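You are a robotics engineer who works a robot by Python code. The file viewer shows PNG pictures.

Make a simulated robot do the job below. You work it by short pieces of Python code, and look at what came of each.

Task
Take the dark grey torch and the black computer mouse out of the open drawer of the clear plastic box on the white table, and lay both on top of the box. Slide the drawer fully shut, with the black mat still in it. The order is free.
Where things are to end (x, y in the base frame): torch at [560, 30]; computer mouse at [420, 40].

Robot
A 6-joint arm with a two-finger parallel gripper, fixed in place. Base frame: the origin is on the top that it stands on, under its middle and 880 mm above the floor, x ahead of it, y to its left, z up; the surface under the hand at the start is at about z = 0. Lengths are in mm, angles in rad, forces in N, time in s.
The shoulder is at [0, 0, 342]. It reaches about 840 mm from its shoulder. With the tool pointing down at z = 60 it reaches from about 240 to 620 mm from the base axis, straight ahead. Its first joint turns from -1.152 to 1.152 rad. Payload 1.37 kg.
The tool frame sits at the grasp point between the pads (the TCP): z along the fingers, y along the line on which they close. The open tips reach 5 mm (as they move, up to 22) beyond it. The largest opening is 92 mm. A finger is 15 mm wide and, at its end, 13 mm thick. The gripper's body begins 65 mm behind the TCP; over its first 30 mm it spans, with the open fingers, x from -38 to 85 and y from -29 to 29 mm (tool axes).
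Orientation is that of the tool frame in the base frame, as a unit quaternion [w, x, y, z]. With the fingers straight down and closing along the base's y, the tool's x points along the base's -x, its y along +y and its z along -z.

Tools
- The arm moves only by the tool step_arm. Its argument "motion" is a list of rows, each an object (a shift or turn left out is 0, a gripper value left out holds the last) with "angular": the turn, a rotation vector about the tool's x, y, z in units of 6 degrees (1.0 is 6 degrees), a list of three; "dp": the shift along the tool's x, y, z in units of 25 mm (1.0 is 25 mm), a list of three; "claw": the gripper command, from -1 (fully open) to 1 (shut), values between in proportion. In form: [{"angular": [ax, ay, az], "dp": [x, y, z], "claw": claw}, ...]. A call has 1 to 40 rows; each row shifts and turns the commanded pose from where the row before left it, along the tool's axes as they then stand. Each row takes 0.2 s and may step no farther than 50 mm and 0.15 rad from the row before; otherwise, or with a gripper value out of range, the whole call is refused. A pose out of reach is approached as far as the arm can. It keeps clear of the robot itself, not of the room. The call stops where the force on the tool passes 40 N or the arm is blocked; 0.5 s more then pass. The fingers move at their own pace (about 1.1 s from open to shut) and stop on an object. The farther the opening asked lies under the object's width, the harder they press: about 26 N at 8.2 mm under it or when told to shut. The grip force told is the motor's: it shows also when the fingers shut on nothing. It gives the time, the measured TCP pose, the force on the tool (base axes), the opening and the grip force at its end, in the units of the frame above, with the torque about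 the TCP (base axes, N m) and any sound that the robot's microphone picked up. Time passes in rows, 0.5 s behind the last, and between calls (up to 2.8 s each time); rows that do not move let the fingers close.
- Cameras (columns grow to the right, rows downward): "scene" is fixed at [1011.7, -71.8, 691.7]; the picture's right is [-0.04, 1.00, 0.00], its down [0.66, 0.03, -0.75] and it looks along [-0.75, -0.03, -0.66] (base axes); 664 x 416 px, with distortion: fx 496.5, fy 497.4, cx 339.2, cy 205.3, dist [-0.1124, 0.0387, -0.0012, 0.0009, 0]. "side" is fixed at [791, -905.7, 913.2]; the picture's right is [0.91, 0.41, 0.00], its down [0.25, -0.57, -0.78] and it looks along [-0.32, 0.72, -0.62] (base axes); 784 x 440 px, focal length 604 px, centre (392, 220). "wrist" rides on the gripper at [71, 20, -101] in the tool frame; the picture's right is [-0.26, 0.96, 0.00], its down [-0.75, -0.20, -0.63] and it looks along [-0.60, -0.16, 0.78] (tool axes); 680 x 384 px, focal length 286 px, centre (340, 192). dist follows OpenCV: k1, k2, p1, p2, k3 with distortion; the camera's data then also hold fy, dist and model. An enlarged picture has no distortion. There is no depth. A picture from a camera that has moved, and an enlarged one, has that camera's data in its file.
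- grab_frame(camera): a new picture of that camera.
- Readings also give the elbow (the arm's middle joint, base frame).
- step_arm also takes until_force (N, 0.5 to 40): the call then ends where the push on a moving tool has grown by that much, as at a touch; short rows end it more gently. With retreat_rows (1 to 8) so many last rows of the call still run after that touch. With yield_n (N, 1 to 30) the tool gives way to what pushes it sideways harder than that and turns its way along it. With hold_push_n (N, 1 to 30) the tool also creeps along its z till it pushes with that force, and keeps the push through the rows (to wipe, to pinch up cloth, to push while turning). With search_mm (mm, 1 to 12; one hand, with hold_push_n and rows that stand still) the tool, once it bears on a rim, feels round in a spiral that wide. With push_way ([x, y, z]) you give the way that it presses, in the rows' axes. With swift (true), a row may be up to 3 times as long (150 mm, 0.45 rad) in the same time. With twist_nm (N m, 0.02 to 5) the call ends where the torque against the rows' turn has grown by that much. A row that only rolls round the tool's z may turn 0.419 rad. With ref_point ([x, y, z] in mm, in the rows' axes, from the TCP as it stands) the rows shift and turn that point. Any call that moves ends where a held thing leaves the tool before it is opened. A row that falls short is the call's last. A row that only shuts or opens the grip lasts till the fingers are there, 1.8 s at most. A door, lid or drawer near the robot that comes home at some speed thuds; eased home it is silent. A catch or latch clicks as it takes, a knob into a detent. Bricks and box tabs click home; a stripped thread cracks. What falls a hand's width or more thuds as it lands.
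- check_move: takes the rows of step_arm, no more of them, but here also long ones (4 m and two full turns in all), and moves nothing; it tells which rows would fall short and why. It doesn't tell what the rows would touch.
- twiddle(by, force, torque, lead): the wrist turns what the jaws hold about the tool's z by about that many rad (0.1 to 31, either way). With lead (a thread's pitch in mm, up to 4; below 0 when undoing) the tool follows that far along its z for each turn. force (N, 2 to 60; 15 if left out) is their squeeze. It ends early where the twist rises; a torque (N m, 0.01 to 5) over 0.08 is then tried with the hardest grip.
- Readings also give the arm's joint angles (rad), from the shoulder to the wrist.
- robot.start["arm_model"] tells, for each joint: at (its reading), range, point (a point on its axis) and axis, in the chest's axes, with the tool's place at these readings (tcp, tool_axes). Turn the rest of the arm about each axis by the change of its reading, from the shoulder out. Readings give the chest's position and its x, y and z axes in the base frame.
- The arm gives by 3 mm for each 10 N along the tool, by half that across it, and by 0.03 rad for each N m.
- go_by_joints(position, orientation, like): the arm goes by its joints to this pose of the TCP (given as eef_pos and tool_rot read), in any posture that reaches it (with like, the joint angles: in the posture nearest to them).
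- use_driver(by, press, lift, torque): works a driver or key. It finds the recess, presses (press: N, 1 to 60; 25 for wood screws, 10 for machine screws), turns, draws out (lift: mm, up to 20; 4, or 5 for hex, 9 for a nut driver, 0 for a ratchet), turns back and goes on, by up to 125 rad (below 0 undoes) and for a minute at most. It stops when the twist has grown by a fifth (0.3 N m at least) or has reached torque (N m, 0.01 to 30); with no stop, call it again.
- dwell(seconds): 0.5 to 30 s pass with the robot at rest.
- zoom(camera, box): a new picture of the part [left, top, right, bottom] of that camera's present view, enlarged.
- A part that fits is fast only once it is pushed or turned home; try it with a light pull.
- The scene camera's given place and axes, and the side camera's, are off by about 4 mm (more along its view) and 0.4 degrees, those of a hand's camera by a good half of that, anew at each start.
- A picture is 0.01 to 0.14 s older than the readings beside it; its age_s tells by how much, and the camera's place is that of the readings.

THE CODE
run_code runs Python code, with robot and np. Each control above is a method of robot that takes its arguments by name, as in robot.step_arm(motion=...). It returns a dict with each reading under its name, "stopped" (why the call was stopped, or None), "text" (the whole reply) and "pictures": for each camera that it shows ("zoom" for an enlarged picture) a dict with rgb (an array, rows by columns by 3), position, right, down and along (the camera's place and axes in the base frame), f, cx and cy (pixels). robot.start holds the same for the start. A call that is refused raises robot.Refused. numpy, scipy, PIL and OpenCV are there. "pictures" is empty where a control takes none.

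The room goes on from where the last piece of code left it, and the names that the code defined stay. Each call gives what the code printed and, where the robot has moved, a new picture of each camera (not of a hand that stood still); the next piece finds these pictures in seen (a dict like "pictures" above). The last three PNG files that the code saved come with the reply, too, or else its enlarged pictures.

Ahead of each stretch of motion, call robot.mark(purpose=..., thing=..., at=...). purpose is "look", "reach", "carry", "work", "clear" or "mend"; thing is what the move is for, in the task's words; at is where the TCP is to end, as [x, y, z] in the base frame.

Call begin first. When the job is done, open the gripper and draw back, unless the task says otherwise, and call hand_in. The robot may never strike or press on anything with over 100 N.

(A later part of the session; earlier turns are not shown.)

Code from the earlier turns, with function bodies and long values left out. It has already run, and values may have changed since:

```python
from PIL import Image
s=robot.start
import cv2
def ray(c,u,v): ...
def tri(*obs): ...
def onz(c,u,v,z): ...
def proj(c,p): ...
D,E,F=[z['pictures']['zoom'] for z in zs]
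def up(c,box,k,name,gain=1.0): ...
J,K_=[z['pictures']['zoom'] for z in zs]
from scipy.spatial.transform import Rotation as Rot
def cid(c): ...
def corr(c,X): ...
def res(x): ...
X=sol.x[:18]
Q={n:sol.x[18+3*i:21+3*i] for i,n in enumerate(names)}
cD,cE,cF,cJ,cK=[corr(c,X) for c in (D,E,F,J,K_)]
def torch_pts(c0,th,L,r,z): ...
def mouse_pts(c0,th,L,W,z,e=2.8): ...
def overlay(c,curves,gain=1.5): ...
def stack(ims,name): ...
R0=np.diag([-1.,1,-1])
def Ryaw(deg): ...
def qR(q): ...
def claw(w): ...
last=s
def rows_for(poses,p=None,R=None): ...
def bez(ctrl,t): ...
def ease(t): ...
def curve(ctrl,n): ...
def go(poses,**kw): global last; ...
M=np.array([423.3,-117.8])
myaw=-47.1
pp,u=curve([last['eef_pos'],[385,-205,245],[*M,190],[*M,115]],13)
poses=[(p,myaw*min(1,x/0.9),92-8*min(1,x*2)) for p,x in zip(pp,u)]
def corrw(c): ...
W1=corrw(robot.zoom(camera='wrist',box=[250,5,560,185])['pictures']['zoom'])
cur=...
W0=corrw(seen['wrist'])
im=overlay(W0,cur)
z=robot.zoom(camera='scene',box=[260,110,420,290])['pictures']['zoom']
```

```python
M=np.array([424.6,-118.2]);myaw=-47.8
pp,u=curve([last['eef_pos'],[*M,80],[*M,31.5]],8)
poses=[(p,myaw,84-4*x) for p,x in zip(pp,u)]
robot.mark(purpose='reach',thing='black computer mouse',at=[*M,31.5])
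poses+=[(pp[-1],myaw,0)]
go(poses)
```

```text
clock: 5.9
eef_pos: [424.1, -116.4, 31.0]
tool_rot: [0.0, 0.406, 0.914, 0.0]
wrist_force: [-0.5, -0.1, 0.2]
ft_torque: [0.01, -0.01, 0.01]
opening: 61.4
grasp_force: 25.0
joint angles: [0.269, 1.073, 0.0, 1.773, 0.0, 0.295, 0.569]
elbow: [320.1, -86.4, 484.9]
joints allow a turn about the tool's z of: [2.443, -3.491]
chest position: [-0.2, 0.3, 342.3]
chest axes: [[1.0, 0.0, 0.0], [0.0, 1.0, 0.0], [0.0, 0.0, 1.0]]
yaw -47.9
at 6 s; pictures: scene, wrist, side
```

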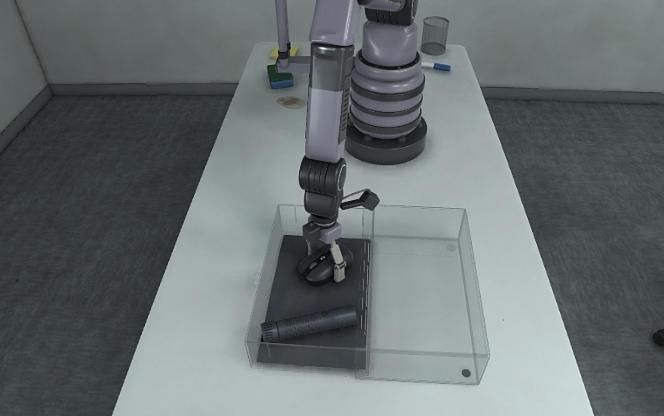

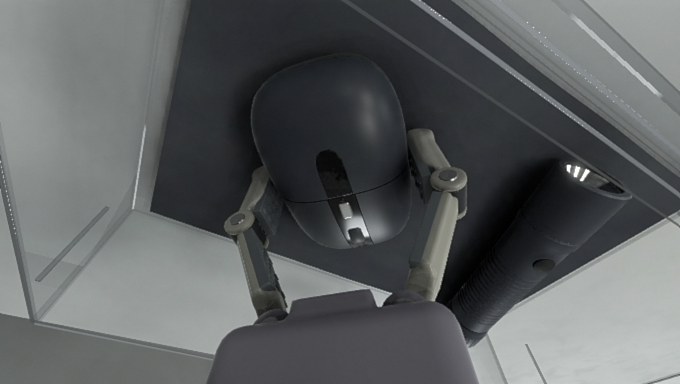

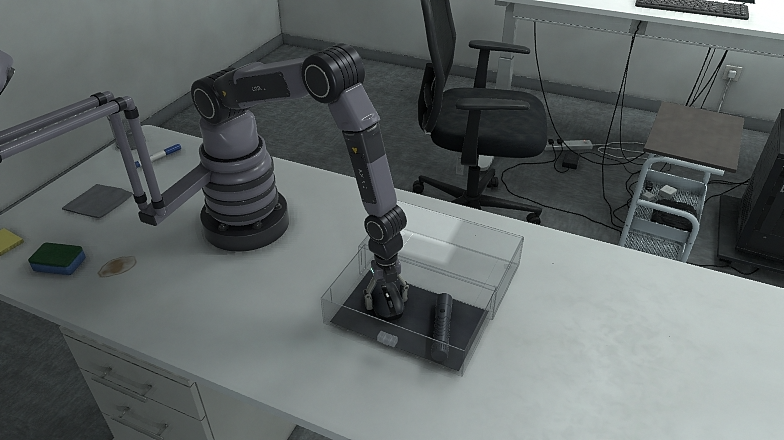

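```python
p0=np.array(last['eef_pos']);T=np.array([419.6,41.3])
def polycurve(segs,n):
    Pp=np.vstack([[bez(c,t) for t in np.linspace(0,1,200)] for c in segs]);L=np.r_[0,np.cumsum(np.linalg.norm(np.diff(Pp,axis=0),axis=1)+1e-9)]
    u=ease(np.arange(1,n+1)/n)
    return [np.array([np.interp(x*L[-1],L,Pp[:,k]) for k in range(3)]) for x in u],u
pp,u=polycurve([[p0,[*p0[:2],105]],[[*p0[:2],105],[*p0[:2],160],[*T,165],[*T,111]]],18)
def sm(x,a,b): return ease(np.clip((x-a)/(b-a),0,1))
poses=[(p,-47.9+(-73.7+47.9)*sm(x,.3,.92),None) for p,x in zip(pp,u)]
print(np.array(pp).round(0).tolist())
print(robot.check_move(motion=rows_for(poses))['text'])
robot.mark(purpose='carry',thing='black computer mouse',at=[*T,105])
go(poses)
if last['stopped'] is None and last['opening']>55:
    p=np.array(last['eef_pos'])
    go([(p-[0,0,d],-73.7,None) for d in (2.5,4.5,6,7.5,9,10.5)],until_force=3)
```

```text
[[424.0, -116.0, 33.0], [424.0, -116.0, 39.0], [424.0, -116.0, 49.0], [424.0, -116.0, 62.0], [424.0, -116.0, 79.0], [424.0, -116.0, 98.0], [424.0, -113.0, 119.0], [424.0, -97.0, 134.0], [423.0, -75.0, 143.0], [422.0, -52.0, 148.0], [422.0, -30.0, 149.0], [421.0, -9.0, 147.0], [420.0, 10.0, 143.0], [420.0, 25.0, 136.0], [420.0, 35.0, 128.0], [420.0, 40.0, 119.0], [420.0, 41.0, 113.0], [420.0, 41.0, 111.0]]
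every row is in reach
clock: 9.8
eef_pos: [418.7, 39.7, 110.8]
tool_rot: [-0.002, 0.598, 0.801, 0.002]
wrist_force: [-0.2, -0.3, -0.9]
ft_torque: [0.0, 0.0, -0.02]
opening: 61.4
grasp_force: 25.1
joint angles: [-0.091, 0.848, 0.0, 1.916, 0.023, 0.377, 1.351]
elbow: [287.2, 26.4, 555.3]
joints allow a turn about the tool's z of: [1.571, -4.363]
chest position: [-0.2, 0.3, 342.3]
chest axes: [[1.0, 0.0, 0.0], [0.0, 1.0, 0.0], [0.0, 0.0, 1.0]]
yaw -73.49
clock: 11.1
eef_pos: [418.8, 39.0, 107.7]
tool_rot: [0.0, 0.601, 0.799, 0.0]
wrist_force: [0.0, 0.3, 0.4]
ft_torque: [0.02, -0.03, 0.01]
opening: 61.4
grasp_force: 25.2
joint angles: [-0.094, 0.859, 0.0, 1.915, 0.0, 0.368, 1.384]
elbow: [288.5, 29.0, 553.8]
joints allow a turn about the tool's z of: [1.571, -4.363]
chest position: [-0.2, 0.3, 342.3]
chest axes: [[1.0, 0.0, 0.0], [0.0, 1.0, 0.0], [0.0, 0.0, 1.0]]
stopped in row 4: the force on the tool changed by as much as was asked; the commanded pose now lies on the row's line, as far along as the tool got
yaw -73.9
at 11 s; pictures: scene, wrist, side
```

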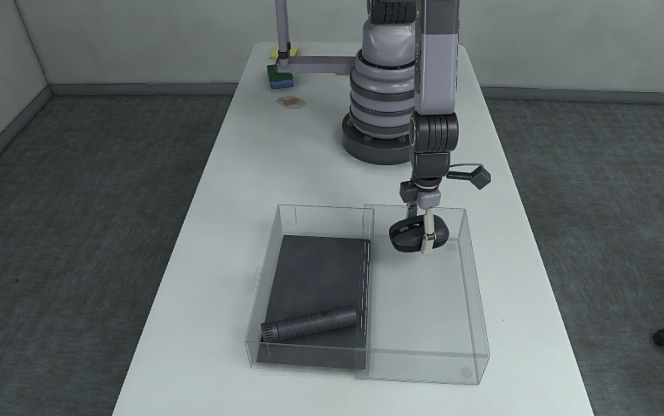

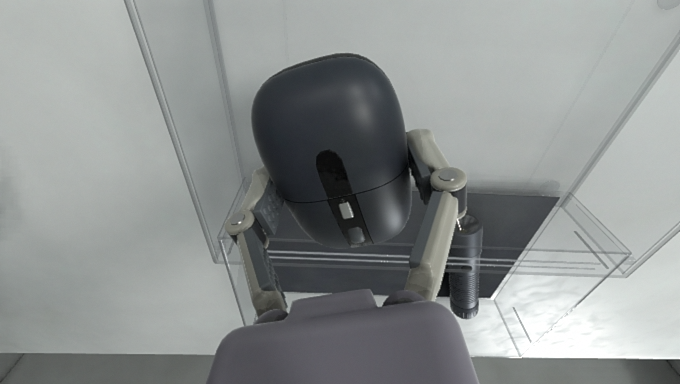

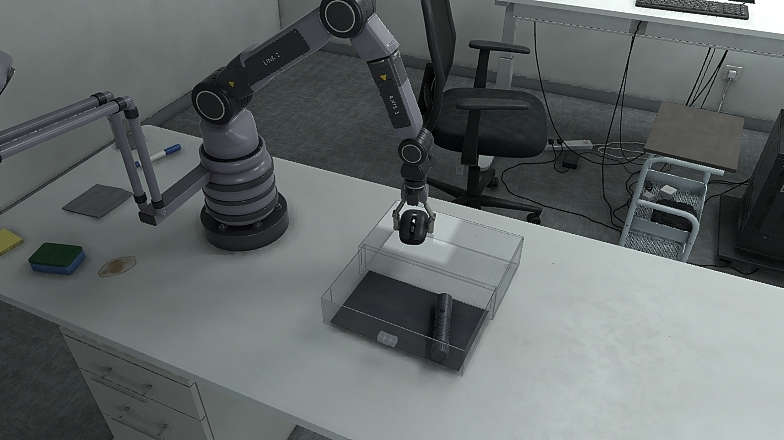

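```python
r=robot.dwell(seconds=0.6);print(r['text'])
z=robot.zoom(camera='scene',box=[370,180,480,270])['pictures']['zoom']
z=robot.zoom(camera='side',box=[370,185,460,260])['pictures']['zoom']
```

```text
clock: 11.7
eef_pos: [418.8, 39.0, 107.7]
tool_rot: [0.0, 0.601, 0.799, 0.0]
wrist_force: [0.8, -0.1, 0.7]
mean force: [0.37, -0.09, -0.21]
ft_torque: [0.02, 0.02, 0.04]
opening: 61.4
grasp_force: 25.3
joint angles: [-0.094, 0.859, 0.0, 1.915, 0.0, 0.368, 1.384]
elbow: [288.5, 29.0, 553.8]
chest position: [-0.2, 0.3, 342.3]
chest axes: [[1.0, 0.0, 0.0], [0.0, 1.0, 0.0], [0.0, 0.0, 1.0]]
at 12 s; pictures: scene, wrist, side, 025_zoom.png, 026_zoom.png
```

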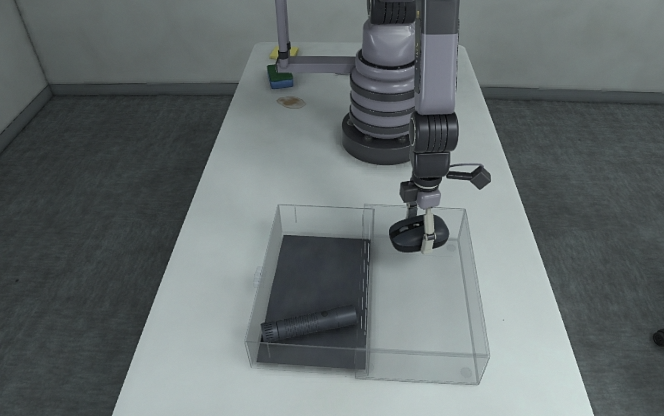

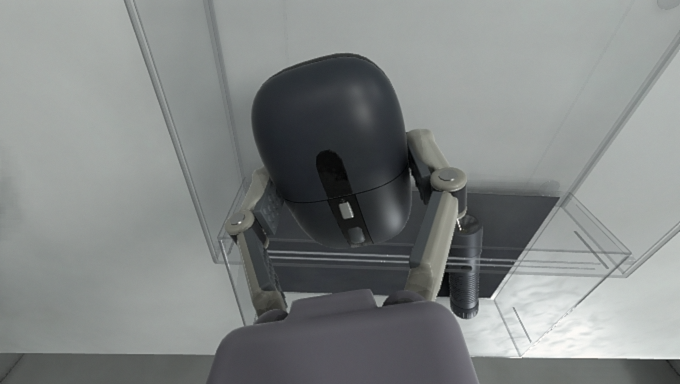

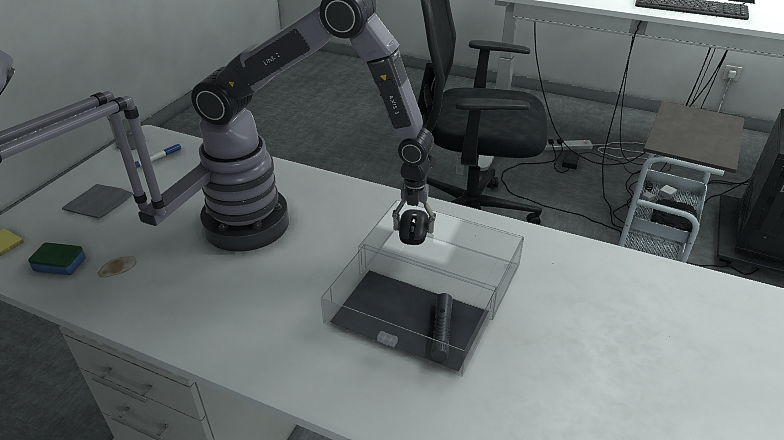

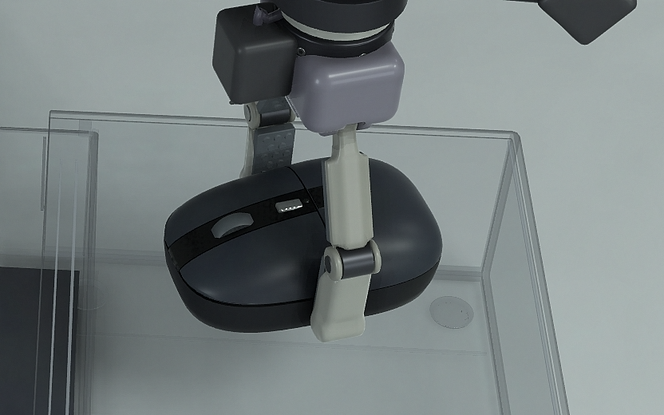

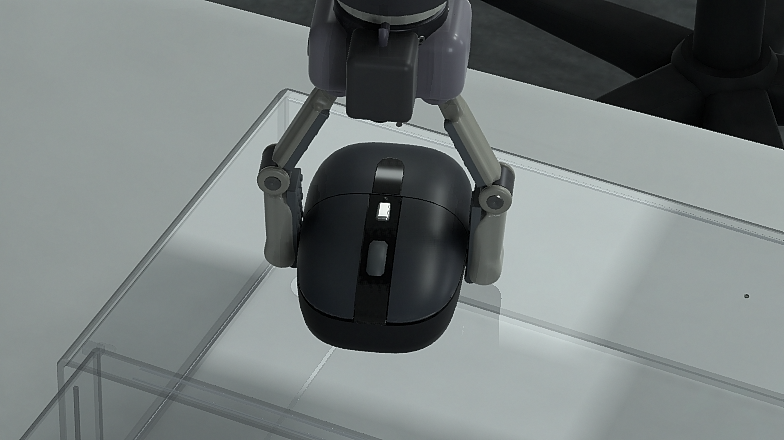

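```python
last=r
p0=np.array(last['eef_pos']);TC=np.array([554.2,-137.0]);tyaw=-73.7
robot.mark(purpose='clear',thing='black computer mouse',at=[*p0[:2],145])
go([(p0,tyaw,82)]+[(p0+[0,0,d],tyaw,82) for d in (3,12,26,40)])
p0=np.array(last['eef_pos'])
pp,u=curve([p0,p0+[10,-15,30],[*TC,195],[*TC,115]],12)
poses=[(p,tyaw,82-(82-56)*sm(x,.15,.7)) for p,x in zip(pp,u)]
print(np.array(pp).round(0).tolist())
print(robot.check_move(motion=rows_for(poses))['text'])
robot.mark(purpose='reach',thing='dark grey torch',at=[*TC,35])
go(poses)
```

```text
clock: 13.1
eef_pos: [418.1, 39.3, 145.8]
tool_rot: [0.0, 0.601, 0.799, 0.0]
wrist_force: [0.2, 0.2, -0.1]
ft_torque: [0.04, -0.02, 0.0]
opening: 81.6
grasp_force: 0.1
joint angles: [-0.094, 0.759, 0.0, 1.929, 0.0, 0.454, 1.384]
elbow: [271.2, 23.6, 580.1]
joints allow a turn about the tool's z of: [1.571, -4.363]
chest position: [-0.2, 0.3, 342.3]
chest axes: [[1.0, 0.0, 0.0], [0.0, 1.0, 0.0], [0.0, 0.0, 1.0]]
yaw -73.9
[[420.0, 37.0, 149.0], [426.0, 28.0, 156.0], [438.0, 13.0, 163.0], [453.0, -7.0, 168.0], [472.0, -31.0, 171.0], [492.0, -57.0, 172.0], [512.0, -83.0, 168.0], [531.0, -107.0, 160.0], [545.0, -125.0, 147.0], [552.0, -134.0, 132.0], [554.0, -137.0, 119.0], [554.0, -137.0, 115.0]]
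every row is in reach
clock: 16.0
eef_pos: [555.3, -135.7, 116.9]
tool_rot: [0.0, 0.597, 0.802, -0.001]
wrist_force: [-0.1, -0.4, -0.7]
ft_torque: [0.01, -0.04, 0.02]
opening: 55.5
grasp_force: 0.0
joint angles: [0.237, 1.126, 0.0, 1.145, -0.002, 0.869, 1.044]
elbow: [325.8, -79.7, 467.2]
joints allow a turn about the tool's z of: [1.92, -4.014]
chest position: [-0.2, 0.3, 342.3]
chest axes: [[1.0, 0.0, 0.0], [0.0, 1.0, 0.0], [0.0, 0.0, 1.0]]
yaw -73.33
at 16 s; pictures: scene, wrist, side
```

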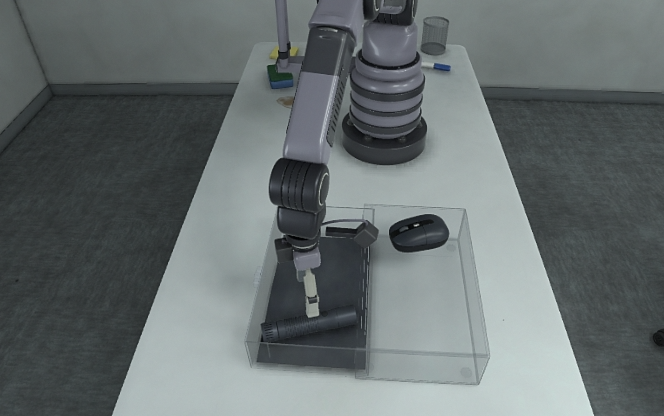

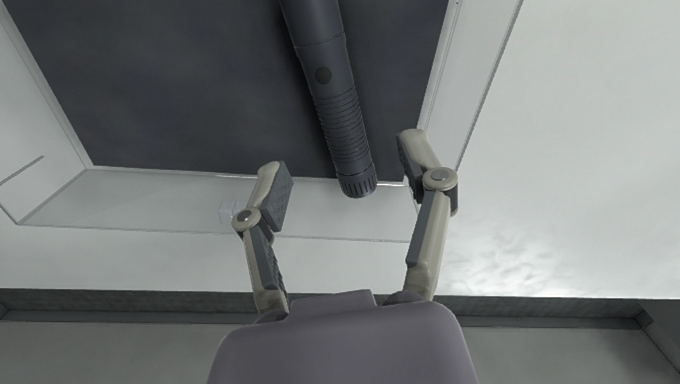

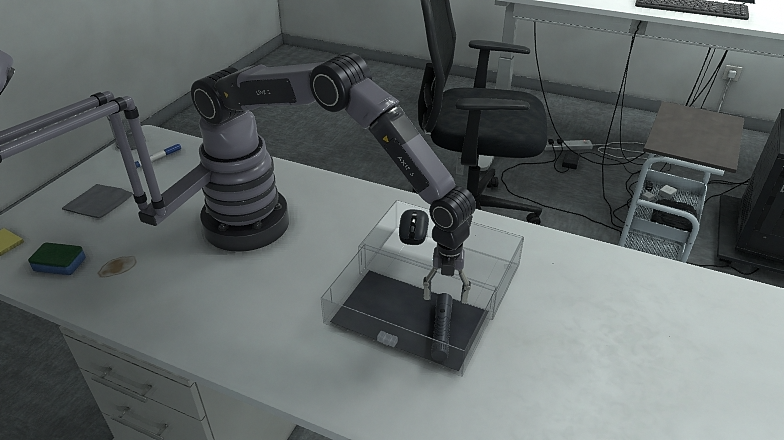

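```python
W1=corrw(robot.zoom(camera='wrist',box=[170,0,550,260])['pictures']['zoom'])
a=np.array([np.cos(np.radians(106.3)),np.sin(np.radians(106.3)),0]);c3=np.r_[TC,26.5]
cur=torch_pts(TC,np.radians(106.3),149.5,16,26.5)+[[Q['box tfn'],Q['box tff']],[Q['dr tfn'],Q['dr tff']],[c3-a*74.7+[0,0,15],c3+a*74.7+[0,0,15]],[Q['mat fn'],Q['mat ff'],Q['mat bf']]]
im=overlay(W1,cur);Image.fromarray(im).resize((1360,768),Image.BICUBIC).save('a.png')
Z=corr(robot.zoom(camera='scene',box=[370,190,480,270])['pictures']['zoom'],X)
cur=mouse_pts([419.5,37.5],np.radians(-73.9),100,62,28+76)
Image.fromarray(overlay(Z,cur)).save('b.png')
```

```text
at 16 s; pictures: a.png, b.png
```

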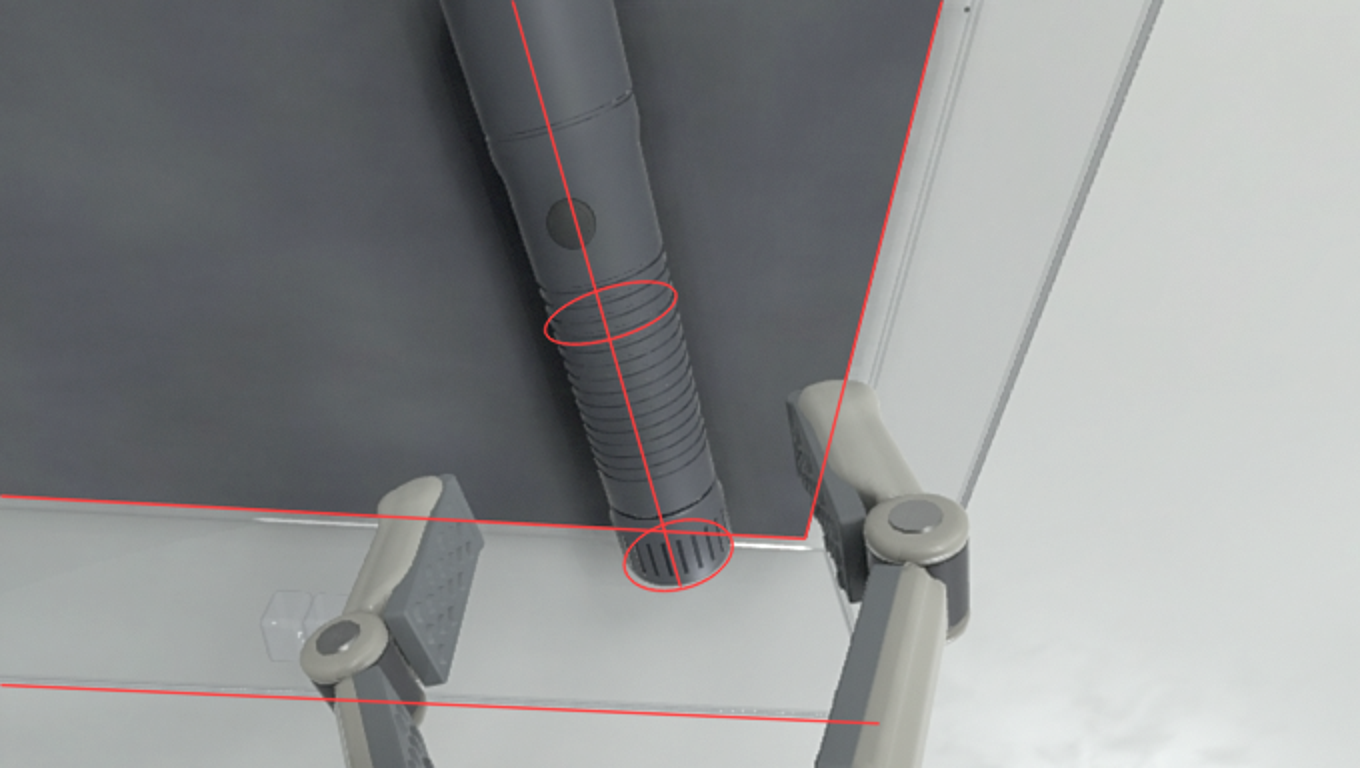

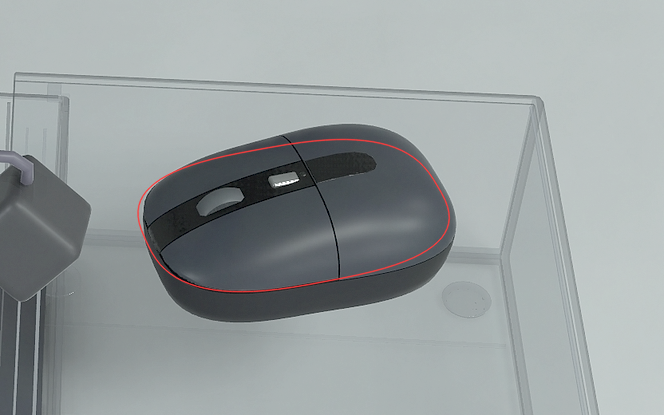

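```python
Tg=np.array([554.1,-136.2])
pp,u=curve([last['eef_pos'],[*Tg,80],[*Tg,35]],8)
poses=[(p,tyaw,55.5-6*x) for p,x in zip(pp,u)]+[(pp[-1],tyaw,0)]
robot.mark(purpose='reach',thing='dark grey torch',at=[*Tg,35])
go(poses)
z=robot.zoom(camera='side',box=[390,260,510,380])
z=robot.zoom(camera='scene',box=[245,270,385,370])
```

```text
clock: 18.7
eef_pos: [554.6, -134.2, 33.8]
tool_rot: [0.0, 0.599, 0.801, -0.002]
wrist_force: [1.0, -0.1, 0.2]
ft_torque: [0.0, -0.01, -0.02]
opening: 29.4
grasp_force: 25.7
joint angles: [0.239, 1.295, 0.0, 1.079, -0.003, 0.768, 1.049]
elbow: [342.5, -84.3, 404.9]
joints allow a turn about the tool's z of: [1.92, -4.014]
chest position: [-0.2, 0.3, 342.3]
chest axes: [[1.0, 0.0, 0.0], [0.0, 1.0, 0.0], [0.0, 0.0, 1.0]]
yaw -73.58
at 19 s; pictures: scene, wrist, side, 035_zoom.png, 036_zoom.png
```

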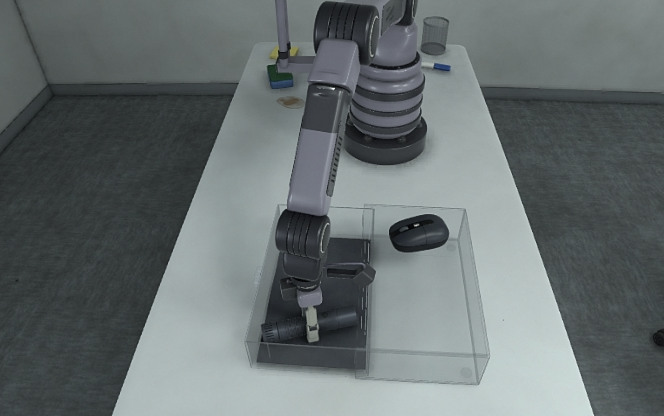

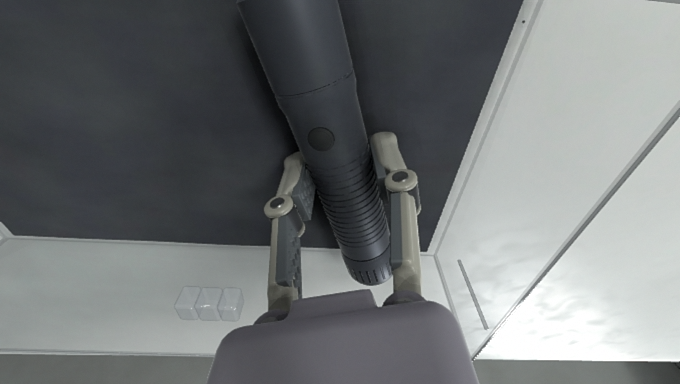

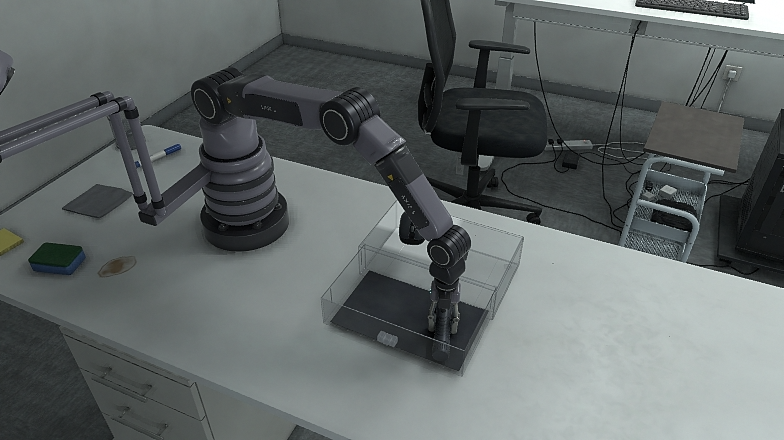

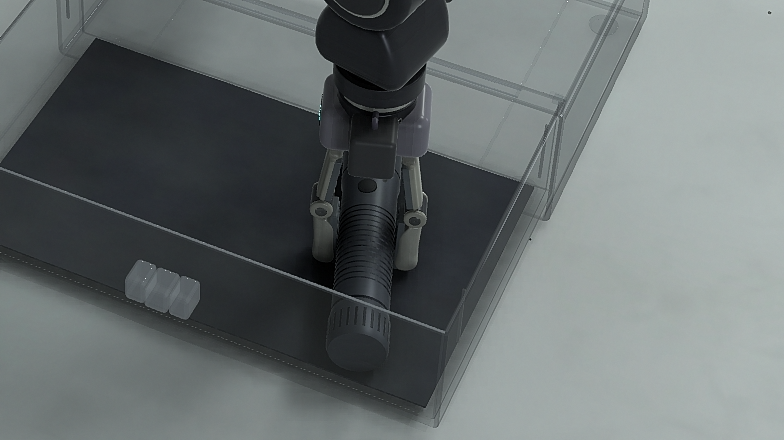

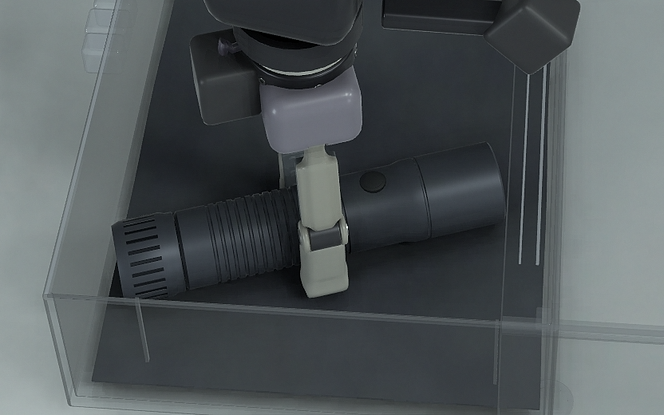

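```python
p0=np.array(last['eef_pos'])
off=Ryaw(-73.6).T@(np.r_[TC,26.5]-p0)   # torch centre in tool axes
def tcp_for(c,yaw): return np.array(c,float)-Ryaw(yaw)@off
key=[([554.0,-136.8,29],-73.4),([552.5,-136.3,34],-71),([549,-136.3,40],-65.5),([545.5,-136.8,46],-59),([543,-137.4,53],-53),([542,-137.6,63],-50),([542,-137.6,78],-50),([542,-137.6,96],-50),([542,-137,116],-50)]
c1=np.array(key[-1][0],float);TT=np.array([560,30.])
seg=[c1,c1+[0,0,36],[*TT,160],[*TT,108.5]]
Tt=np.linspace(0,1,300);Pp=np.array([bez(seg,t) for t in Tt]);L=np.r_[0,np.cumsum(np.linalg.norm(np.diff(Pp,axis=0),axis=1))]
st=np.array([20,21,22,22,22,21,19,16,13,9,5,2.]);uu=np.cumsum(st)/st.sum()
for x in uu: key.append(([np.interp(x*L[-1],L,Pp[:,k]) for k in range(3)],-50-42.3*sm(x,.08,.98)))
poses=[(tcp_for(c,y),y,None) for c,y in key]
for (c,y) in key:
    pts=np.array(sum(torch_pts(c[:2],np.radians(y+180),149.5,16,c[2]),[]))
    fw=pts[:,1]-(-209.6-(pts[:,0]-330.8)*11.3/293.1+3);bx=(-50.7-(pts[:,0]-331.6)*13.2/301.2-1)-pts[:,1]
    print(np.round(c,1),round(y,1),'front',fw.min().round(1),'boxedge',bx.min().round(1),'far',(620-pts[:,0].max()).round(1),'z',pts[:,2].min().round(),pts[:,2].max().round())
print(robot.check_move(motion=rows_for(poses))['text'])
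```

```text
[ 554.  -136.8   29. ] -73.4 front 2.4 boxedge -0.6 far 29.4 z 13.0 45.0
[ 552.5 -136.3   34. ] -71 front 3.3 boxedge -0.5 far 28.1 z 18.0 50.0
[ 549.  -136.3   40. ] -65.5 front 4.7 boxedge 1.2 far 25.5 z 24.0 56.0
[ 545.5 -136.8   46. ] -59 front 6.7 boxedge 4.5 far 22.3 z 30.0 62.0
[ 543.  -137.4   53. ] -53 front 9.3 boxedge 8.6 far 19.3 z 37.0 69.0
[ 542.  -137.6   63. ] -50 front 11.0 boxedge 10.7 far 17.7 z 47.0 79.0
[ 542.  -137.6   78. ] -50 front 11.0 boxedge 10.7 far 17.7 z 62.0 94.0
[ 542.  -137.6   96. ] -50 front 11.0 boxedge 10.7 far 17.7 z 80.0 112.0
[ 542 -137  116] -50 front 11.6 boxedge 10.1 far 17.7 z 100.0 132.0
[ 543.3 -125.2  131.2] -50.1 front 23.4 boxedge -1.8 far 16.5 z 115.0 147.0
[ 545.4 -105.6  138.8] -52.3 front 41.7 boxedge -22.9 far 16.2 z 123.0 155.0
[547.7 -83.9 143.1] -57.4 front 60.5 boxedge -47.7 far 18.6 z 127.0 159.0
[550.1 -61.9 144.9] -64.8 front 79.4 boxedge -73.0 far 23.7 z 129.0 161.0
[552.5 -39.8 144.7] -73.2 front 99.4 boxedge -97.4 far 30.6 z 129.0 161.0
[554.7 -18.9 142.4] -80.9 front 119.9 boxedge -119.1 far 37.7 z 126.0 158.0
[ 5.567e+02 -3.000e-01  1.380e+02] -86.6 front 139.0 boxedge -137.3 far 43.0 z 122.0 154.0
[558.3  14.4 131.5] -90.1 front 154.4 boxedge -151.4 far 45.6 z 116.0 148.0
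[559.4  24.4 123.3] -91.8 front 164.9 boxedge -161.1 far 42.3 z 107.0 139.0
[559.9  28.9 115.5] -92.3 front 169.5 boxedge -165.5 far 41.2 z 99.0 131.0
[560.   29.9 110.5] -92.3 front 170.5 boxedge -166.5 far 41.1 z 95.0 127.0
[560.   30.  108.5] -92.3 front 170.6 boxedge -166.6 far 41.1 z 93.0 124.0
every row is in reach
at 19 s; pictures: scene, wrist, side
```

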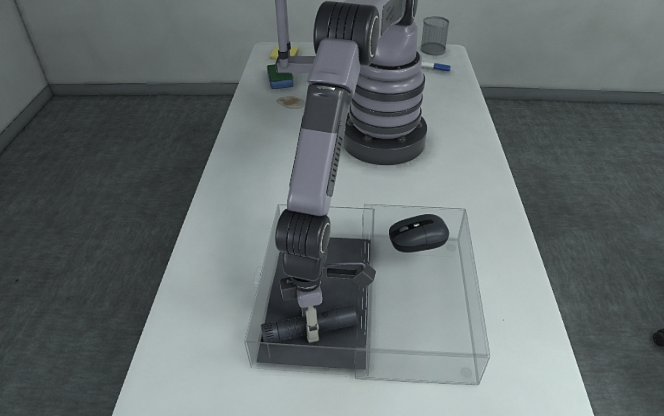

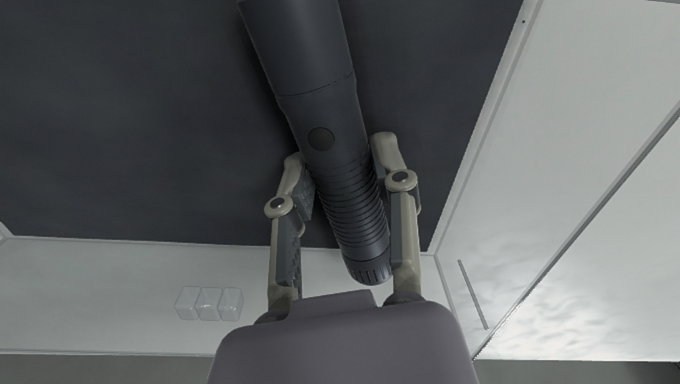

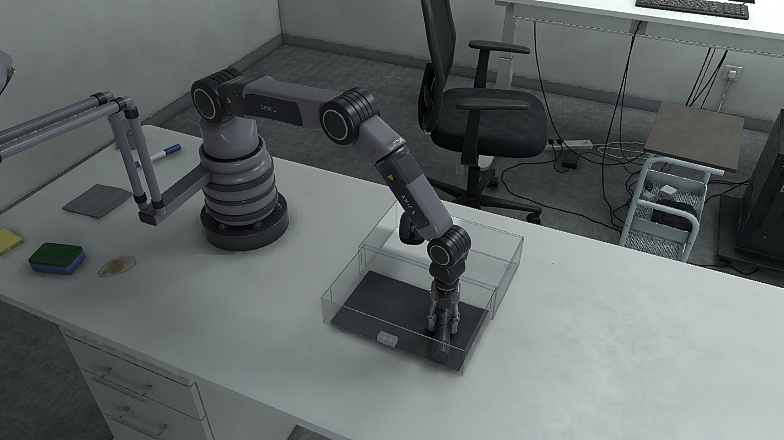

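```python
robot.mark(purpose='carry',thing='dark grey torch',at=[560.1,32.6,110])
go(poses)
if last['stopped'] is None and last['opening']>25:
    p=np.array(last['eef_pos'])
    go([(p-[0,0,d],-92.3,None) for d in (2.5,4.5,6,7.3,8.6,10,11.5)],until_force=3)
z=robot.zoom(camera='side',box=[410,190,540,300])
z=robot.zoom(camera='scene',box=[355,240,495,350])
```

```text
clock: 23.4
eef_pos: [561.7, 31.1, 117.4]
tool_rot: [-0.001, 0.724, 0.69, 0.001]
wrist_force: [-0.9, 0.2, -0.8]
ft_torque: [-0.04, -0.05, -0.02]
opening: 29.4
grasp_force: 25.7
joint angles: [-0.056, 1.1, 0.0, 1.208, 0.003, 0.834, 1.672]
elbow: [337.1, 18.7, 479.1]
joints allow a turn about the tool's z of: [1.222, -4.538]
chest position: [-0.2, 0.3, 342.3]
chest axes: [[1.0, 0.0, 0.0], [0.0, 1.0, 0.0], [0.0, 0.0, 1.0]]
yaw -92.75
clock: 25.2
eef_pos: [561.3, 31.7, 109.8]
tool_rot: [0.0, 0.721, 0.693, 0.001]
wrist_force: [-0.7, -0.3, -0.1]
ft_torque: [-0.06, -0.01, 0.01]
opening: 29.4
grasp_force: 26.2
joint angles: [-0.056, 1.114, 0.0, 1.204, 0.0, 0.826, 1.665]
elbow: [337.9, 20.8, 473.4]
joints allow a turn about the tool's z of: [1.222, -4.538]
chest position: [-0.2, 0.3, 342.3]
chest axes: [[1.0, 0.0, 0.0], [0.0, 1.0, 0.0], [0.0, 0.0, 1.0]]
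stopped in row 6: the force on the tool changed by as much as was asked; the commanded pose now lies on the row's line, as far along as the tool got
yaw -92.27
at 25 s; pictures: scene, wrist, side, 042_zoom.png, 043_zoom.png
```

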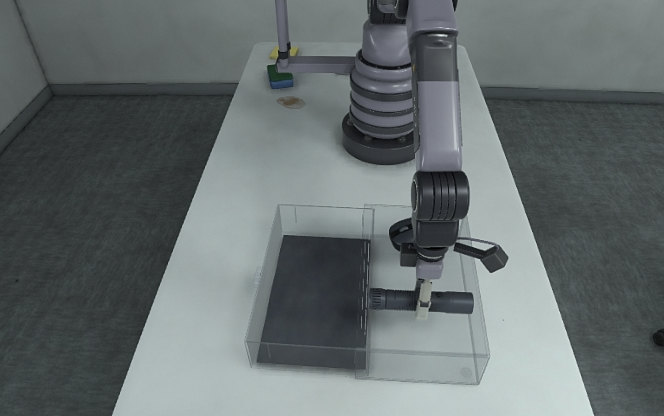

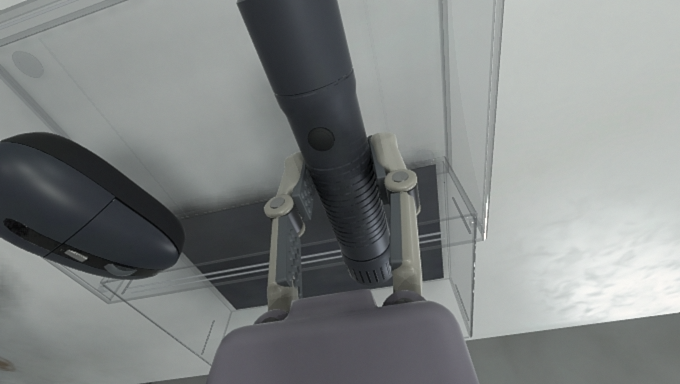

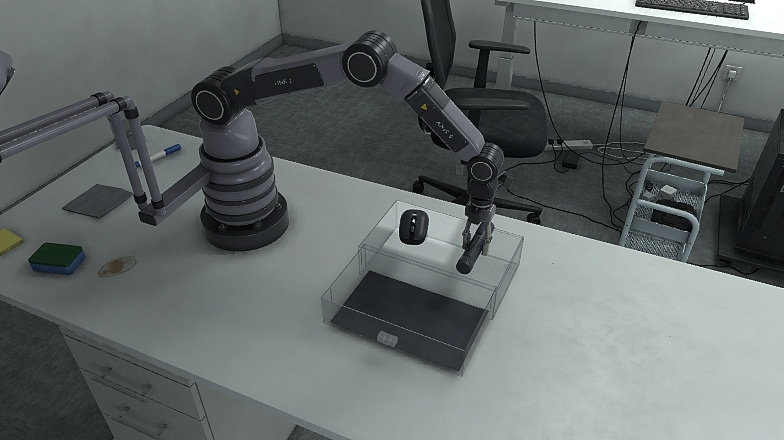

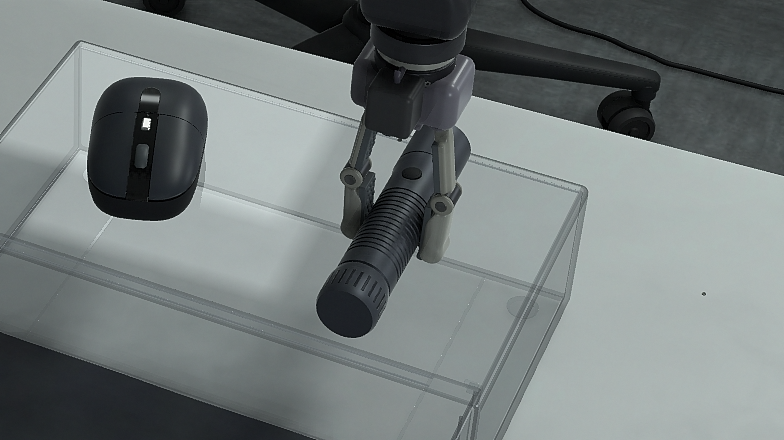

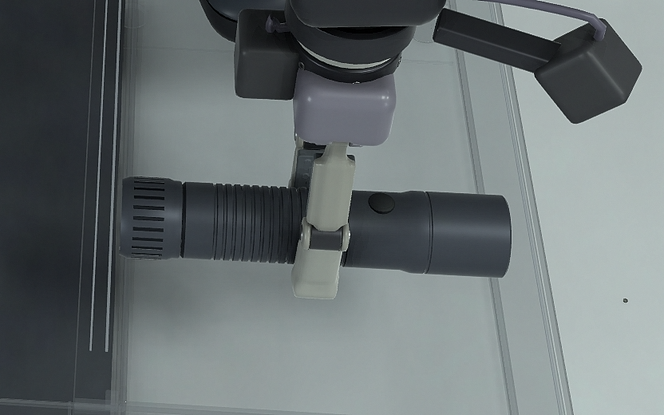

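```python
p0=np.array(last['eef_pos'])
robot.mark(purpose='clear',thing='dark grey torch',at=[*p0[:2],150])
y0=-92.27
go([(p0,y0,34),(p0,y0,46)])
z=robot.zoom(camera='side',box=[410,190,540,300])
z=robot.zoom(camera='side',box=[360,315,420,360]);Hs=corr(z['pictures']['zoom'],X)
z=robot.zoom(camera='scene',box=[230,250,290,300]);Hc=corr(z['pictures']['zoom'],X)
```

```text
clock: 25.8
eef_pos: [561.8, 30.9, 110.3]
tool_rot: [0.0, 0.721, 0.693, 0.001]
wrist_force: [0.2, -0.3, -0.1]
ft_torque: [-0.01, 0.0, 0.02]
opening: 45.9
grasp_force: 0.0
joint angles: [-0.054, 1.114, 0.0, 1.204, 0.0, 0.826, 1.663]
elbow: [334.0, 17.2, 472.0]
joints allow a turn about the tool's z of: [1.222, -4.538]
chest position: [-0.2, 0.3, 342.3]
chest axes: [[1.0, 0.0, 0.0], [0.0, 1.0, 0.0], [0.0, 0.0, 1.0]]
yaw -92.27
at 26 s; pictures: scene, wrist, side, 046_zoom.png, 047_zoom.png, 048_zoom.png
```

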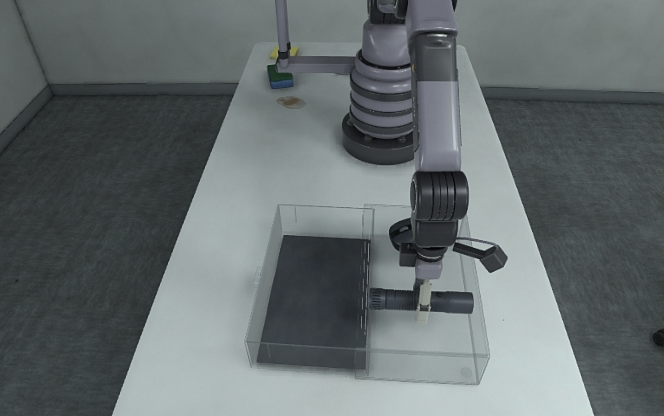

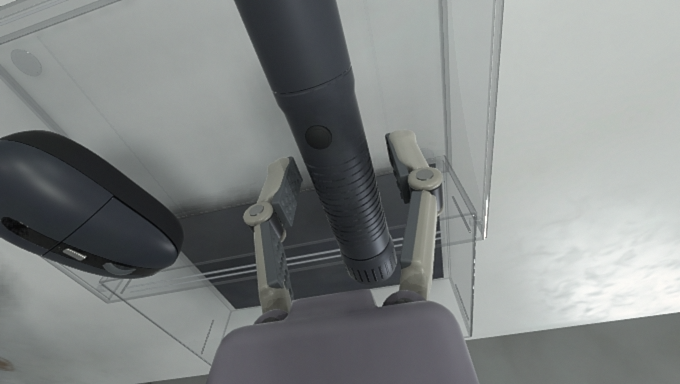

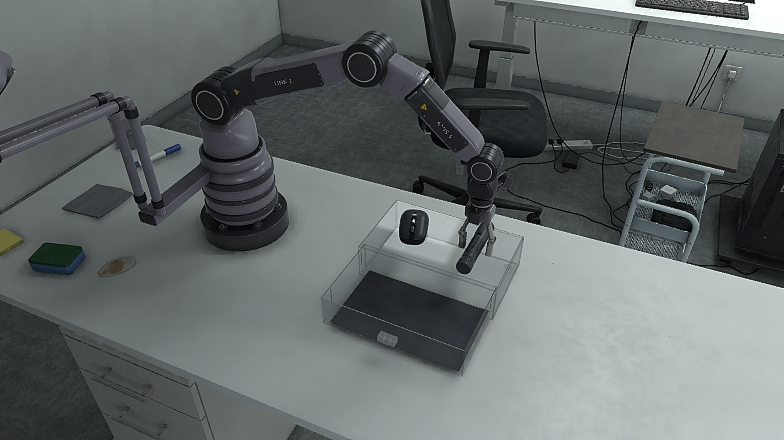

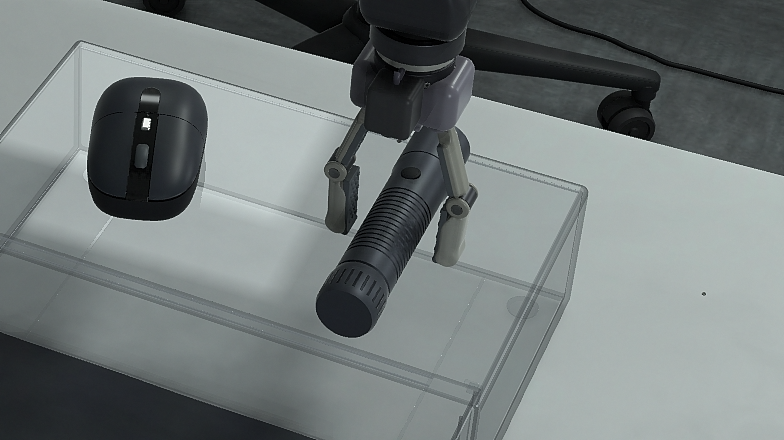

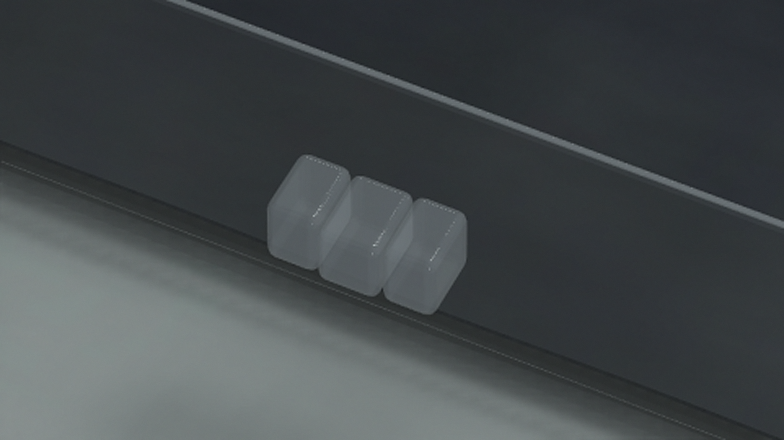

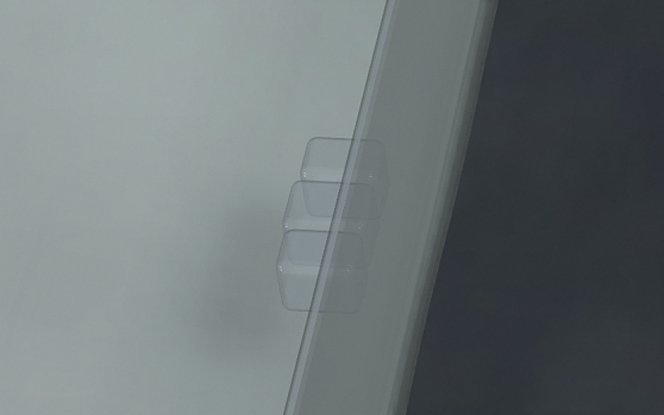

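```python
print(tri((Hc,277,267),(Hs,431,271)),tri((Hc,308,138),(Hs,267,203)),tri((Hc,283,310),(Hs,431,316)),tri((Hc,362,267),(Hs,467,214)))
vb=np.array([np.sin(np.radians(2.3)),np.cos(np.radians(2.3)),0])
p0=np.array(last['eef_pos'])
Hd=np.array([477.2,-234.5,0])
pre=Hd-vb*(7.5+12)+[0,0,59]
pp,u=polycurve([[p0,p0+[0,0,30]],[p0+[0,0,30],p0+[0,0,85],[pre[0]+10,-200,190],[pre[0],pre[1]-12,170],pre]],20)
poses=[(p,-92.3,46*(1-sm(x,.22,.6))) for p,x in zip(pp,u)]
for p,y,w in poses: print(p.round(),round(w))
print(robot.check_move(motion=rows_for(poses+[(pre+vb*175,-92.3,0)]))['text'])
```

```text
(array([ 493.9, -233.2,   51.2]), [0.4, 0.4]) (array([ 459.7, -232. ,   52.1]), [0.4, 0.4]) (array([ 494.1, -233.4,   38.3]), [0.1, 0.1]) (array([ 493.6, -216.5,   50.4]), [1.1, 1.1])
[562.  31. 113.] 46
[562.  31. 120.] 46
[562.  31. 133.] 46
[561.  28. 149.] 46
[556.  13. 162.] 46
[549. -10. 170.] 46
[541. -36. 175.] 44
[532. -64. 178.] 35
[523. -94. 179.] 21
[ 513. -126.  178.] 7
[ 504. -156.  174.] 0
[ 496. -186.  166.] 0
[ 488. -213.  155.] 0
[ 483. -234.  139.] 0
[ 479. -248.  119.] 0
[ 477. -254.   98.] 0
[ 477. -255.   82.] 0
[ 476. -255.   69.] 0
[ 476. -254.   62.] 0
[ 476. -254.   59.] 0
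every row is in reach
at 26 s; pictures: scene, wrist, side
```

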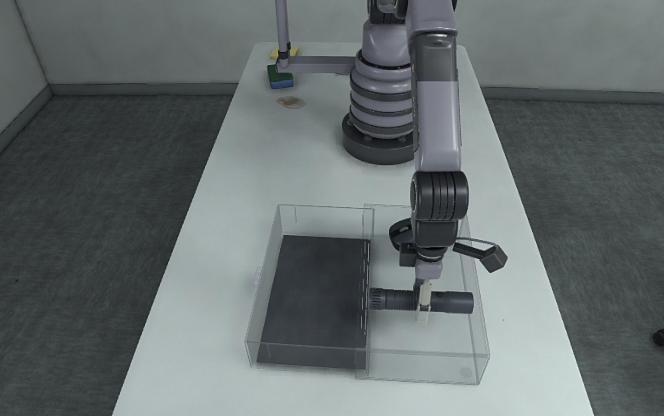

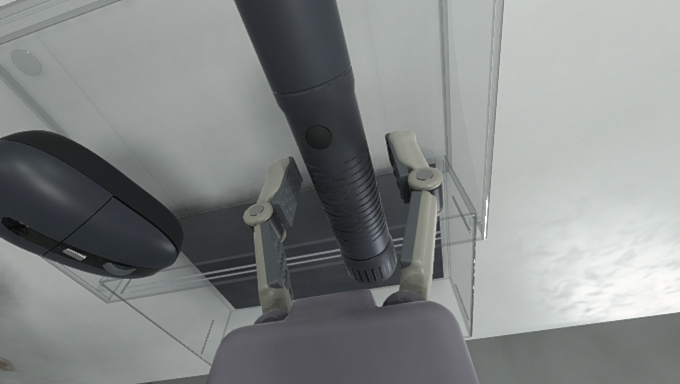

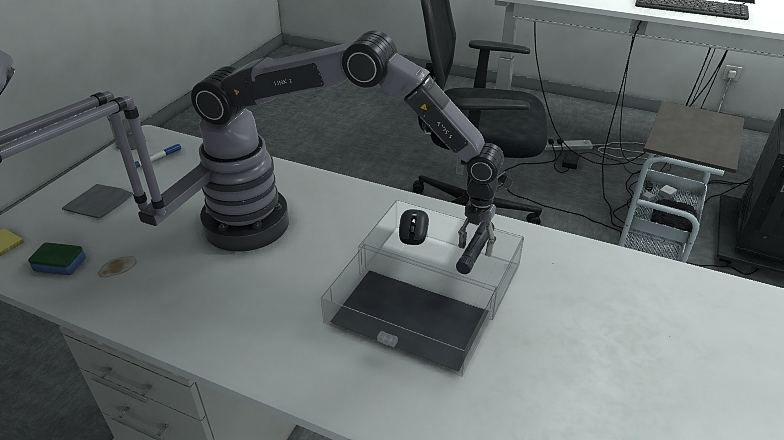

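```python
Hd=np.array([477.0,-232.8,0])
pre=Hd-vb*(7.5+12)+[0,0,58.5]
pp,u=polycurve([[p0,p0+[0,0,36]],[p0+[0,0,36],p0+[0,0,85],[pre[0]+10,-200,190],[pre[0],pre[1]-12,170],pre]],20)
poses=[(p,-92.3,46*(1-sm(x,.22,.6))) for p,x in zip(pp,u)]
robot.mark(purpose='reach',thing='drawer handle',at=pre.tolist())
go(poses)
if last['stopped'] is None:
    p=np.array(last['eef_pos'])
    robot.mark(purpose='work',thing='drawer',at=(pre+vb*170).tolist())
    go([(p+vb*d,-92.3,0) for d in np.arange(5,41,5)],until_force=9)
z=robot.zoom(camera='side',box=[305,185,545,390])
z=robot.zoom(camera='scene',box=[230,190,510,400])
```

```text
clock: 30.1
eef_pos: [476.9, -253.7, 59.8]
tool_rot: [0.001, 0.721, 0.693, -0.002]
wrist_force: [-0.3, 0.5, -1.1]
ft_torque: [-0.01, -0.01, -0.05]
opening: 0.0
grasp_force: 21.1
joint angles: [0.485, 1.166, 0.0, 1.306, -0.007, 0.67, 1.129]
elbow: [300.7, -160.0, 454.8]
joints allow a turn about the tool's z of: [1.745, -4.014]
chest position: [-0.2, 0.3, 342.3]
chest axes: [[1.0, 0.0, 0.0], [0.0, 1.0, 0.0], [0.0, 0.0, 1.0]]
yaw -92.27
clock: 32.2
eef_pos: [478.9, -212.8, 57.5]
tool_rot: [0.0, 0.721, 0.693, -0.003]
wrist_force: [-0.9, -1.2, -0.1]
ft_torque: [-0.04, 0.02, 0.01]
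opening: 0.0
grasp_force: 21.3
joint angles: [0.415, 1.133, 0.0, 1.398, -0.007, 0.613, 1.199]
elbow: [305.6, -135.7, 465.5]
joints allow a turn about the tool's z of: [1.745, -4.189]
chest position: [-0.2, 0.3, 342.3]
chest axes: [[1.0, 0.0, 0.0], [0.0, 1.0, 0.0], [0.0, 0.0, 1.0]]
yaw -92.27
at 32 s; pictures: scene, wrist, side, 054_zoom.png, 055_zoom.png
```

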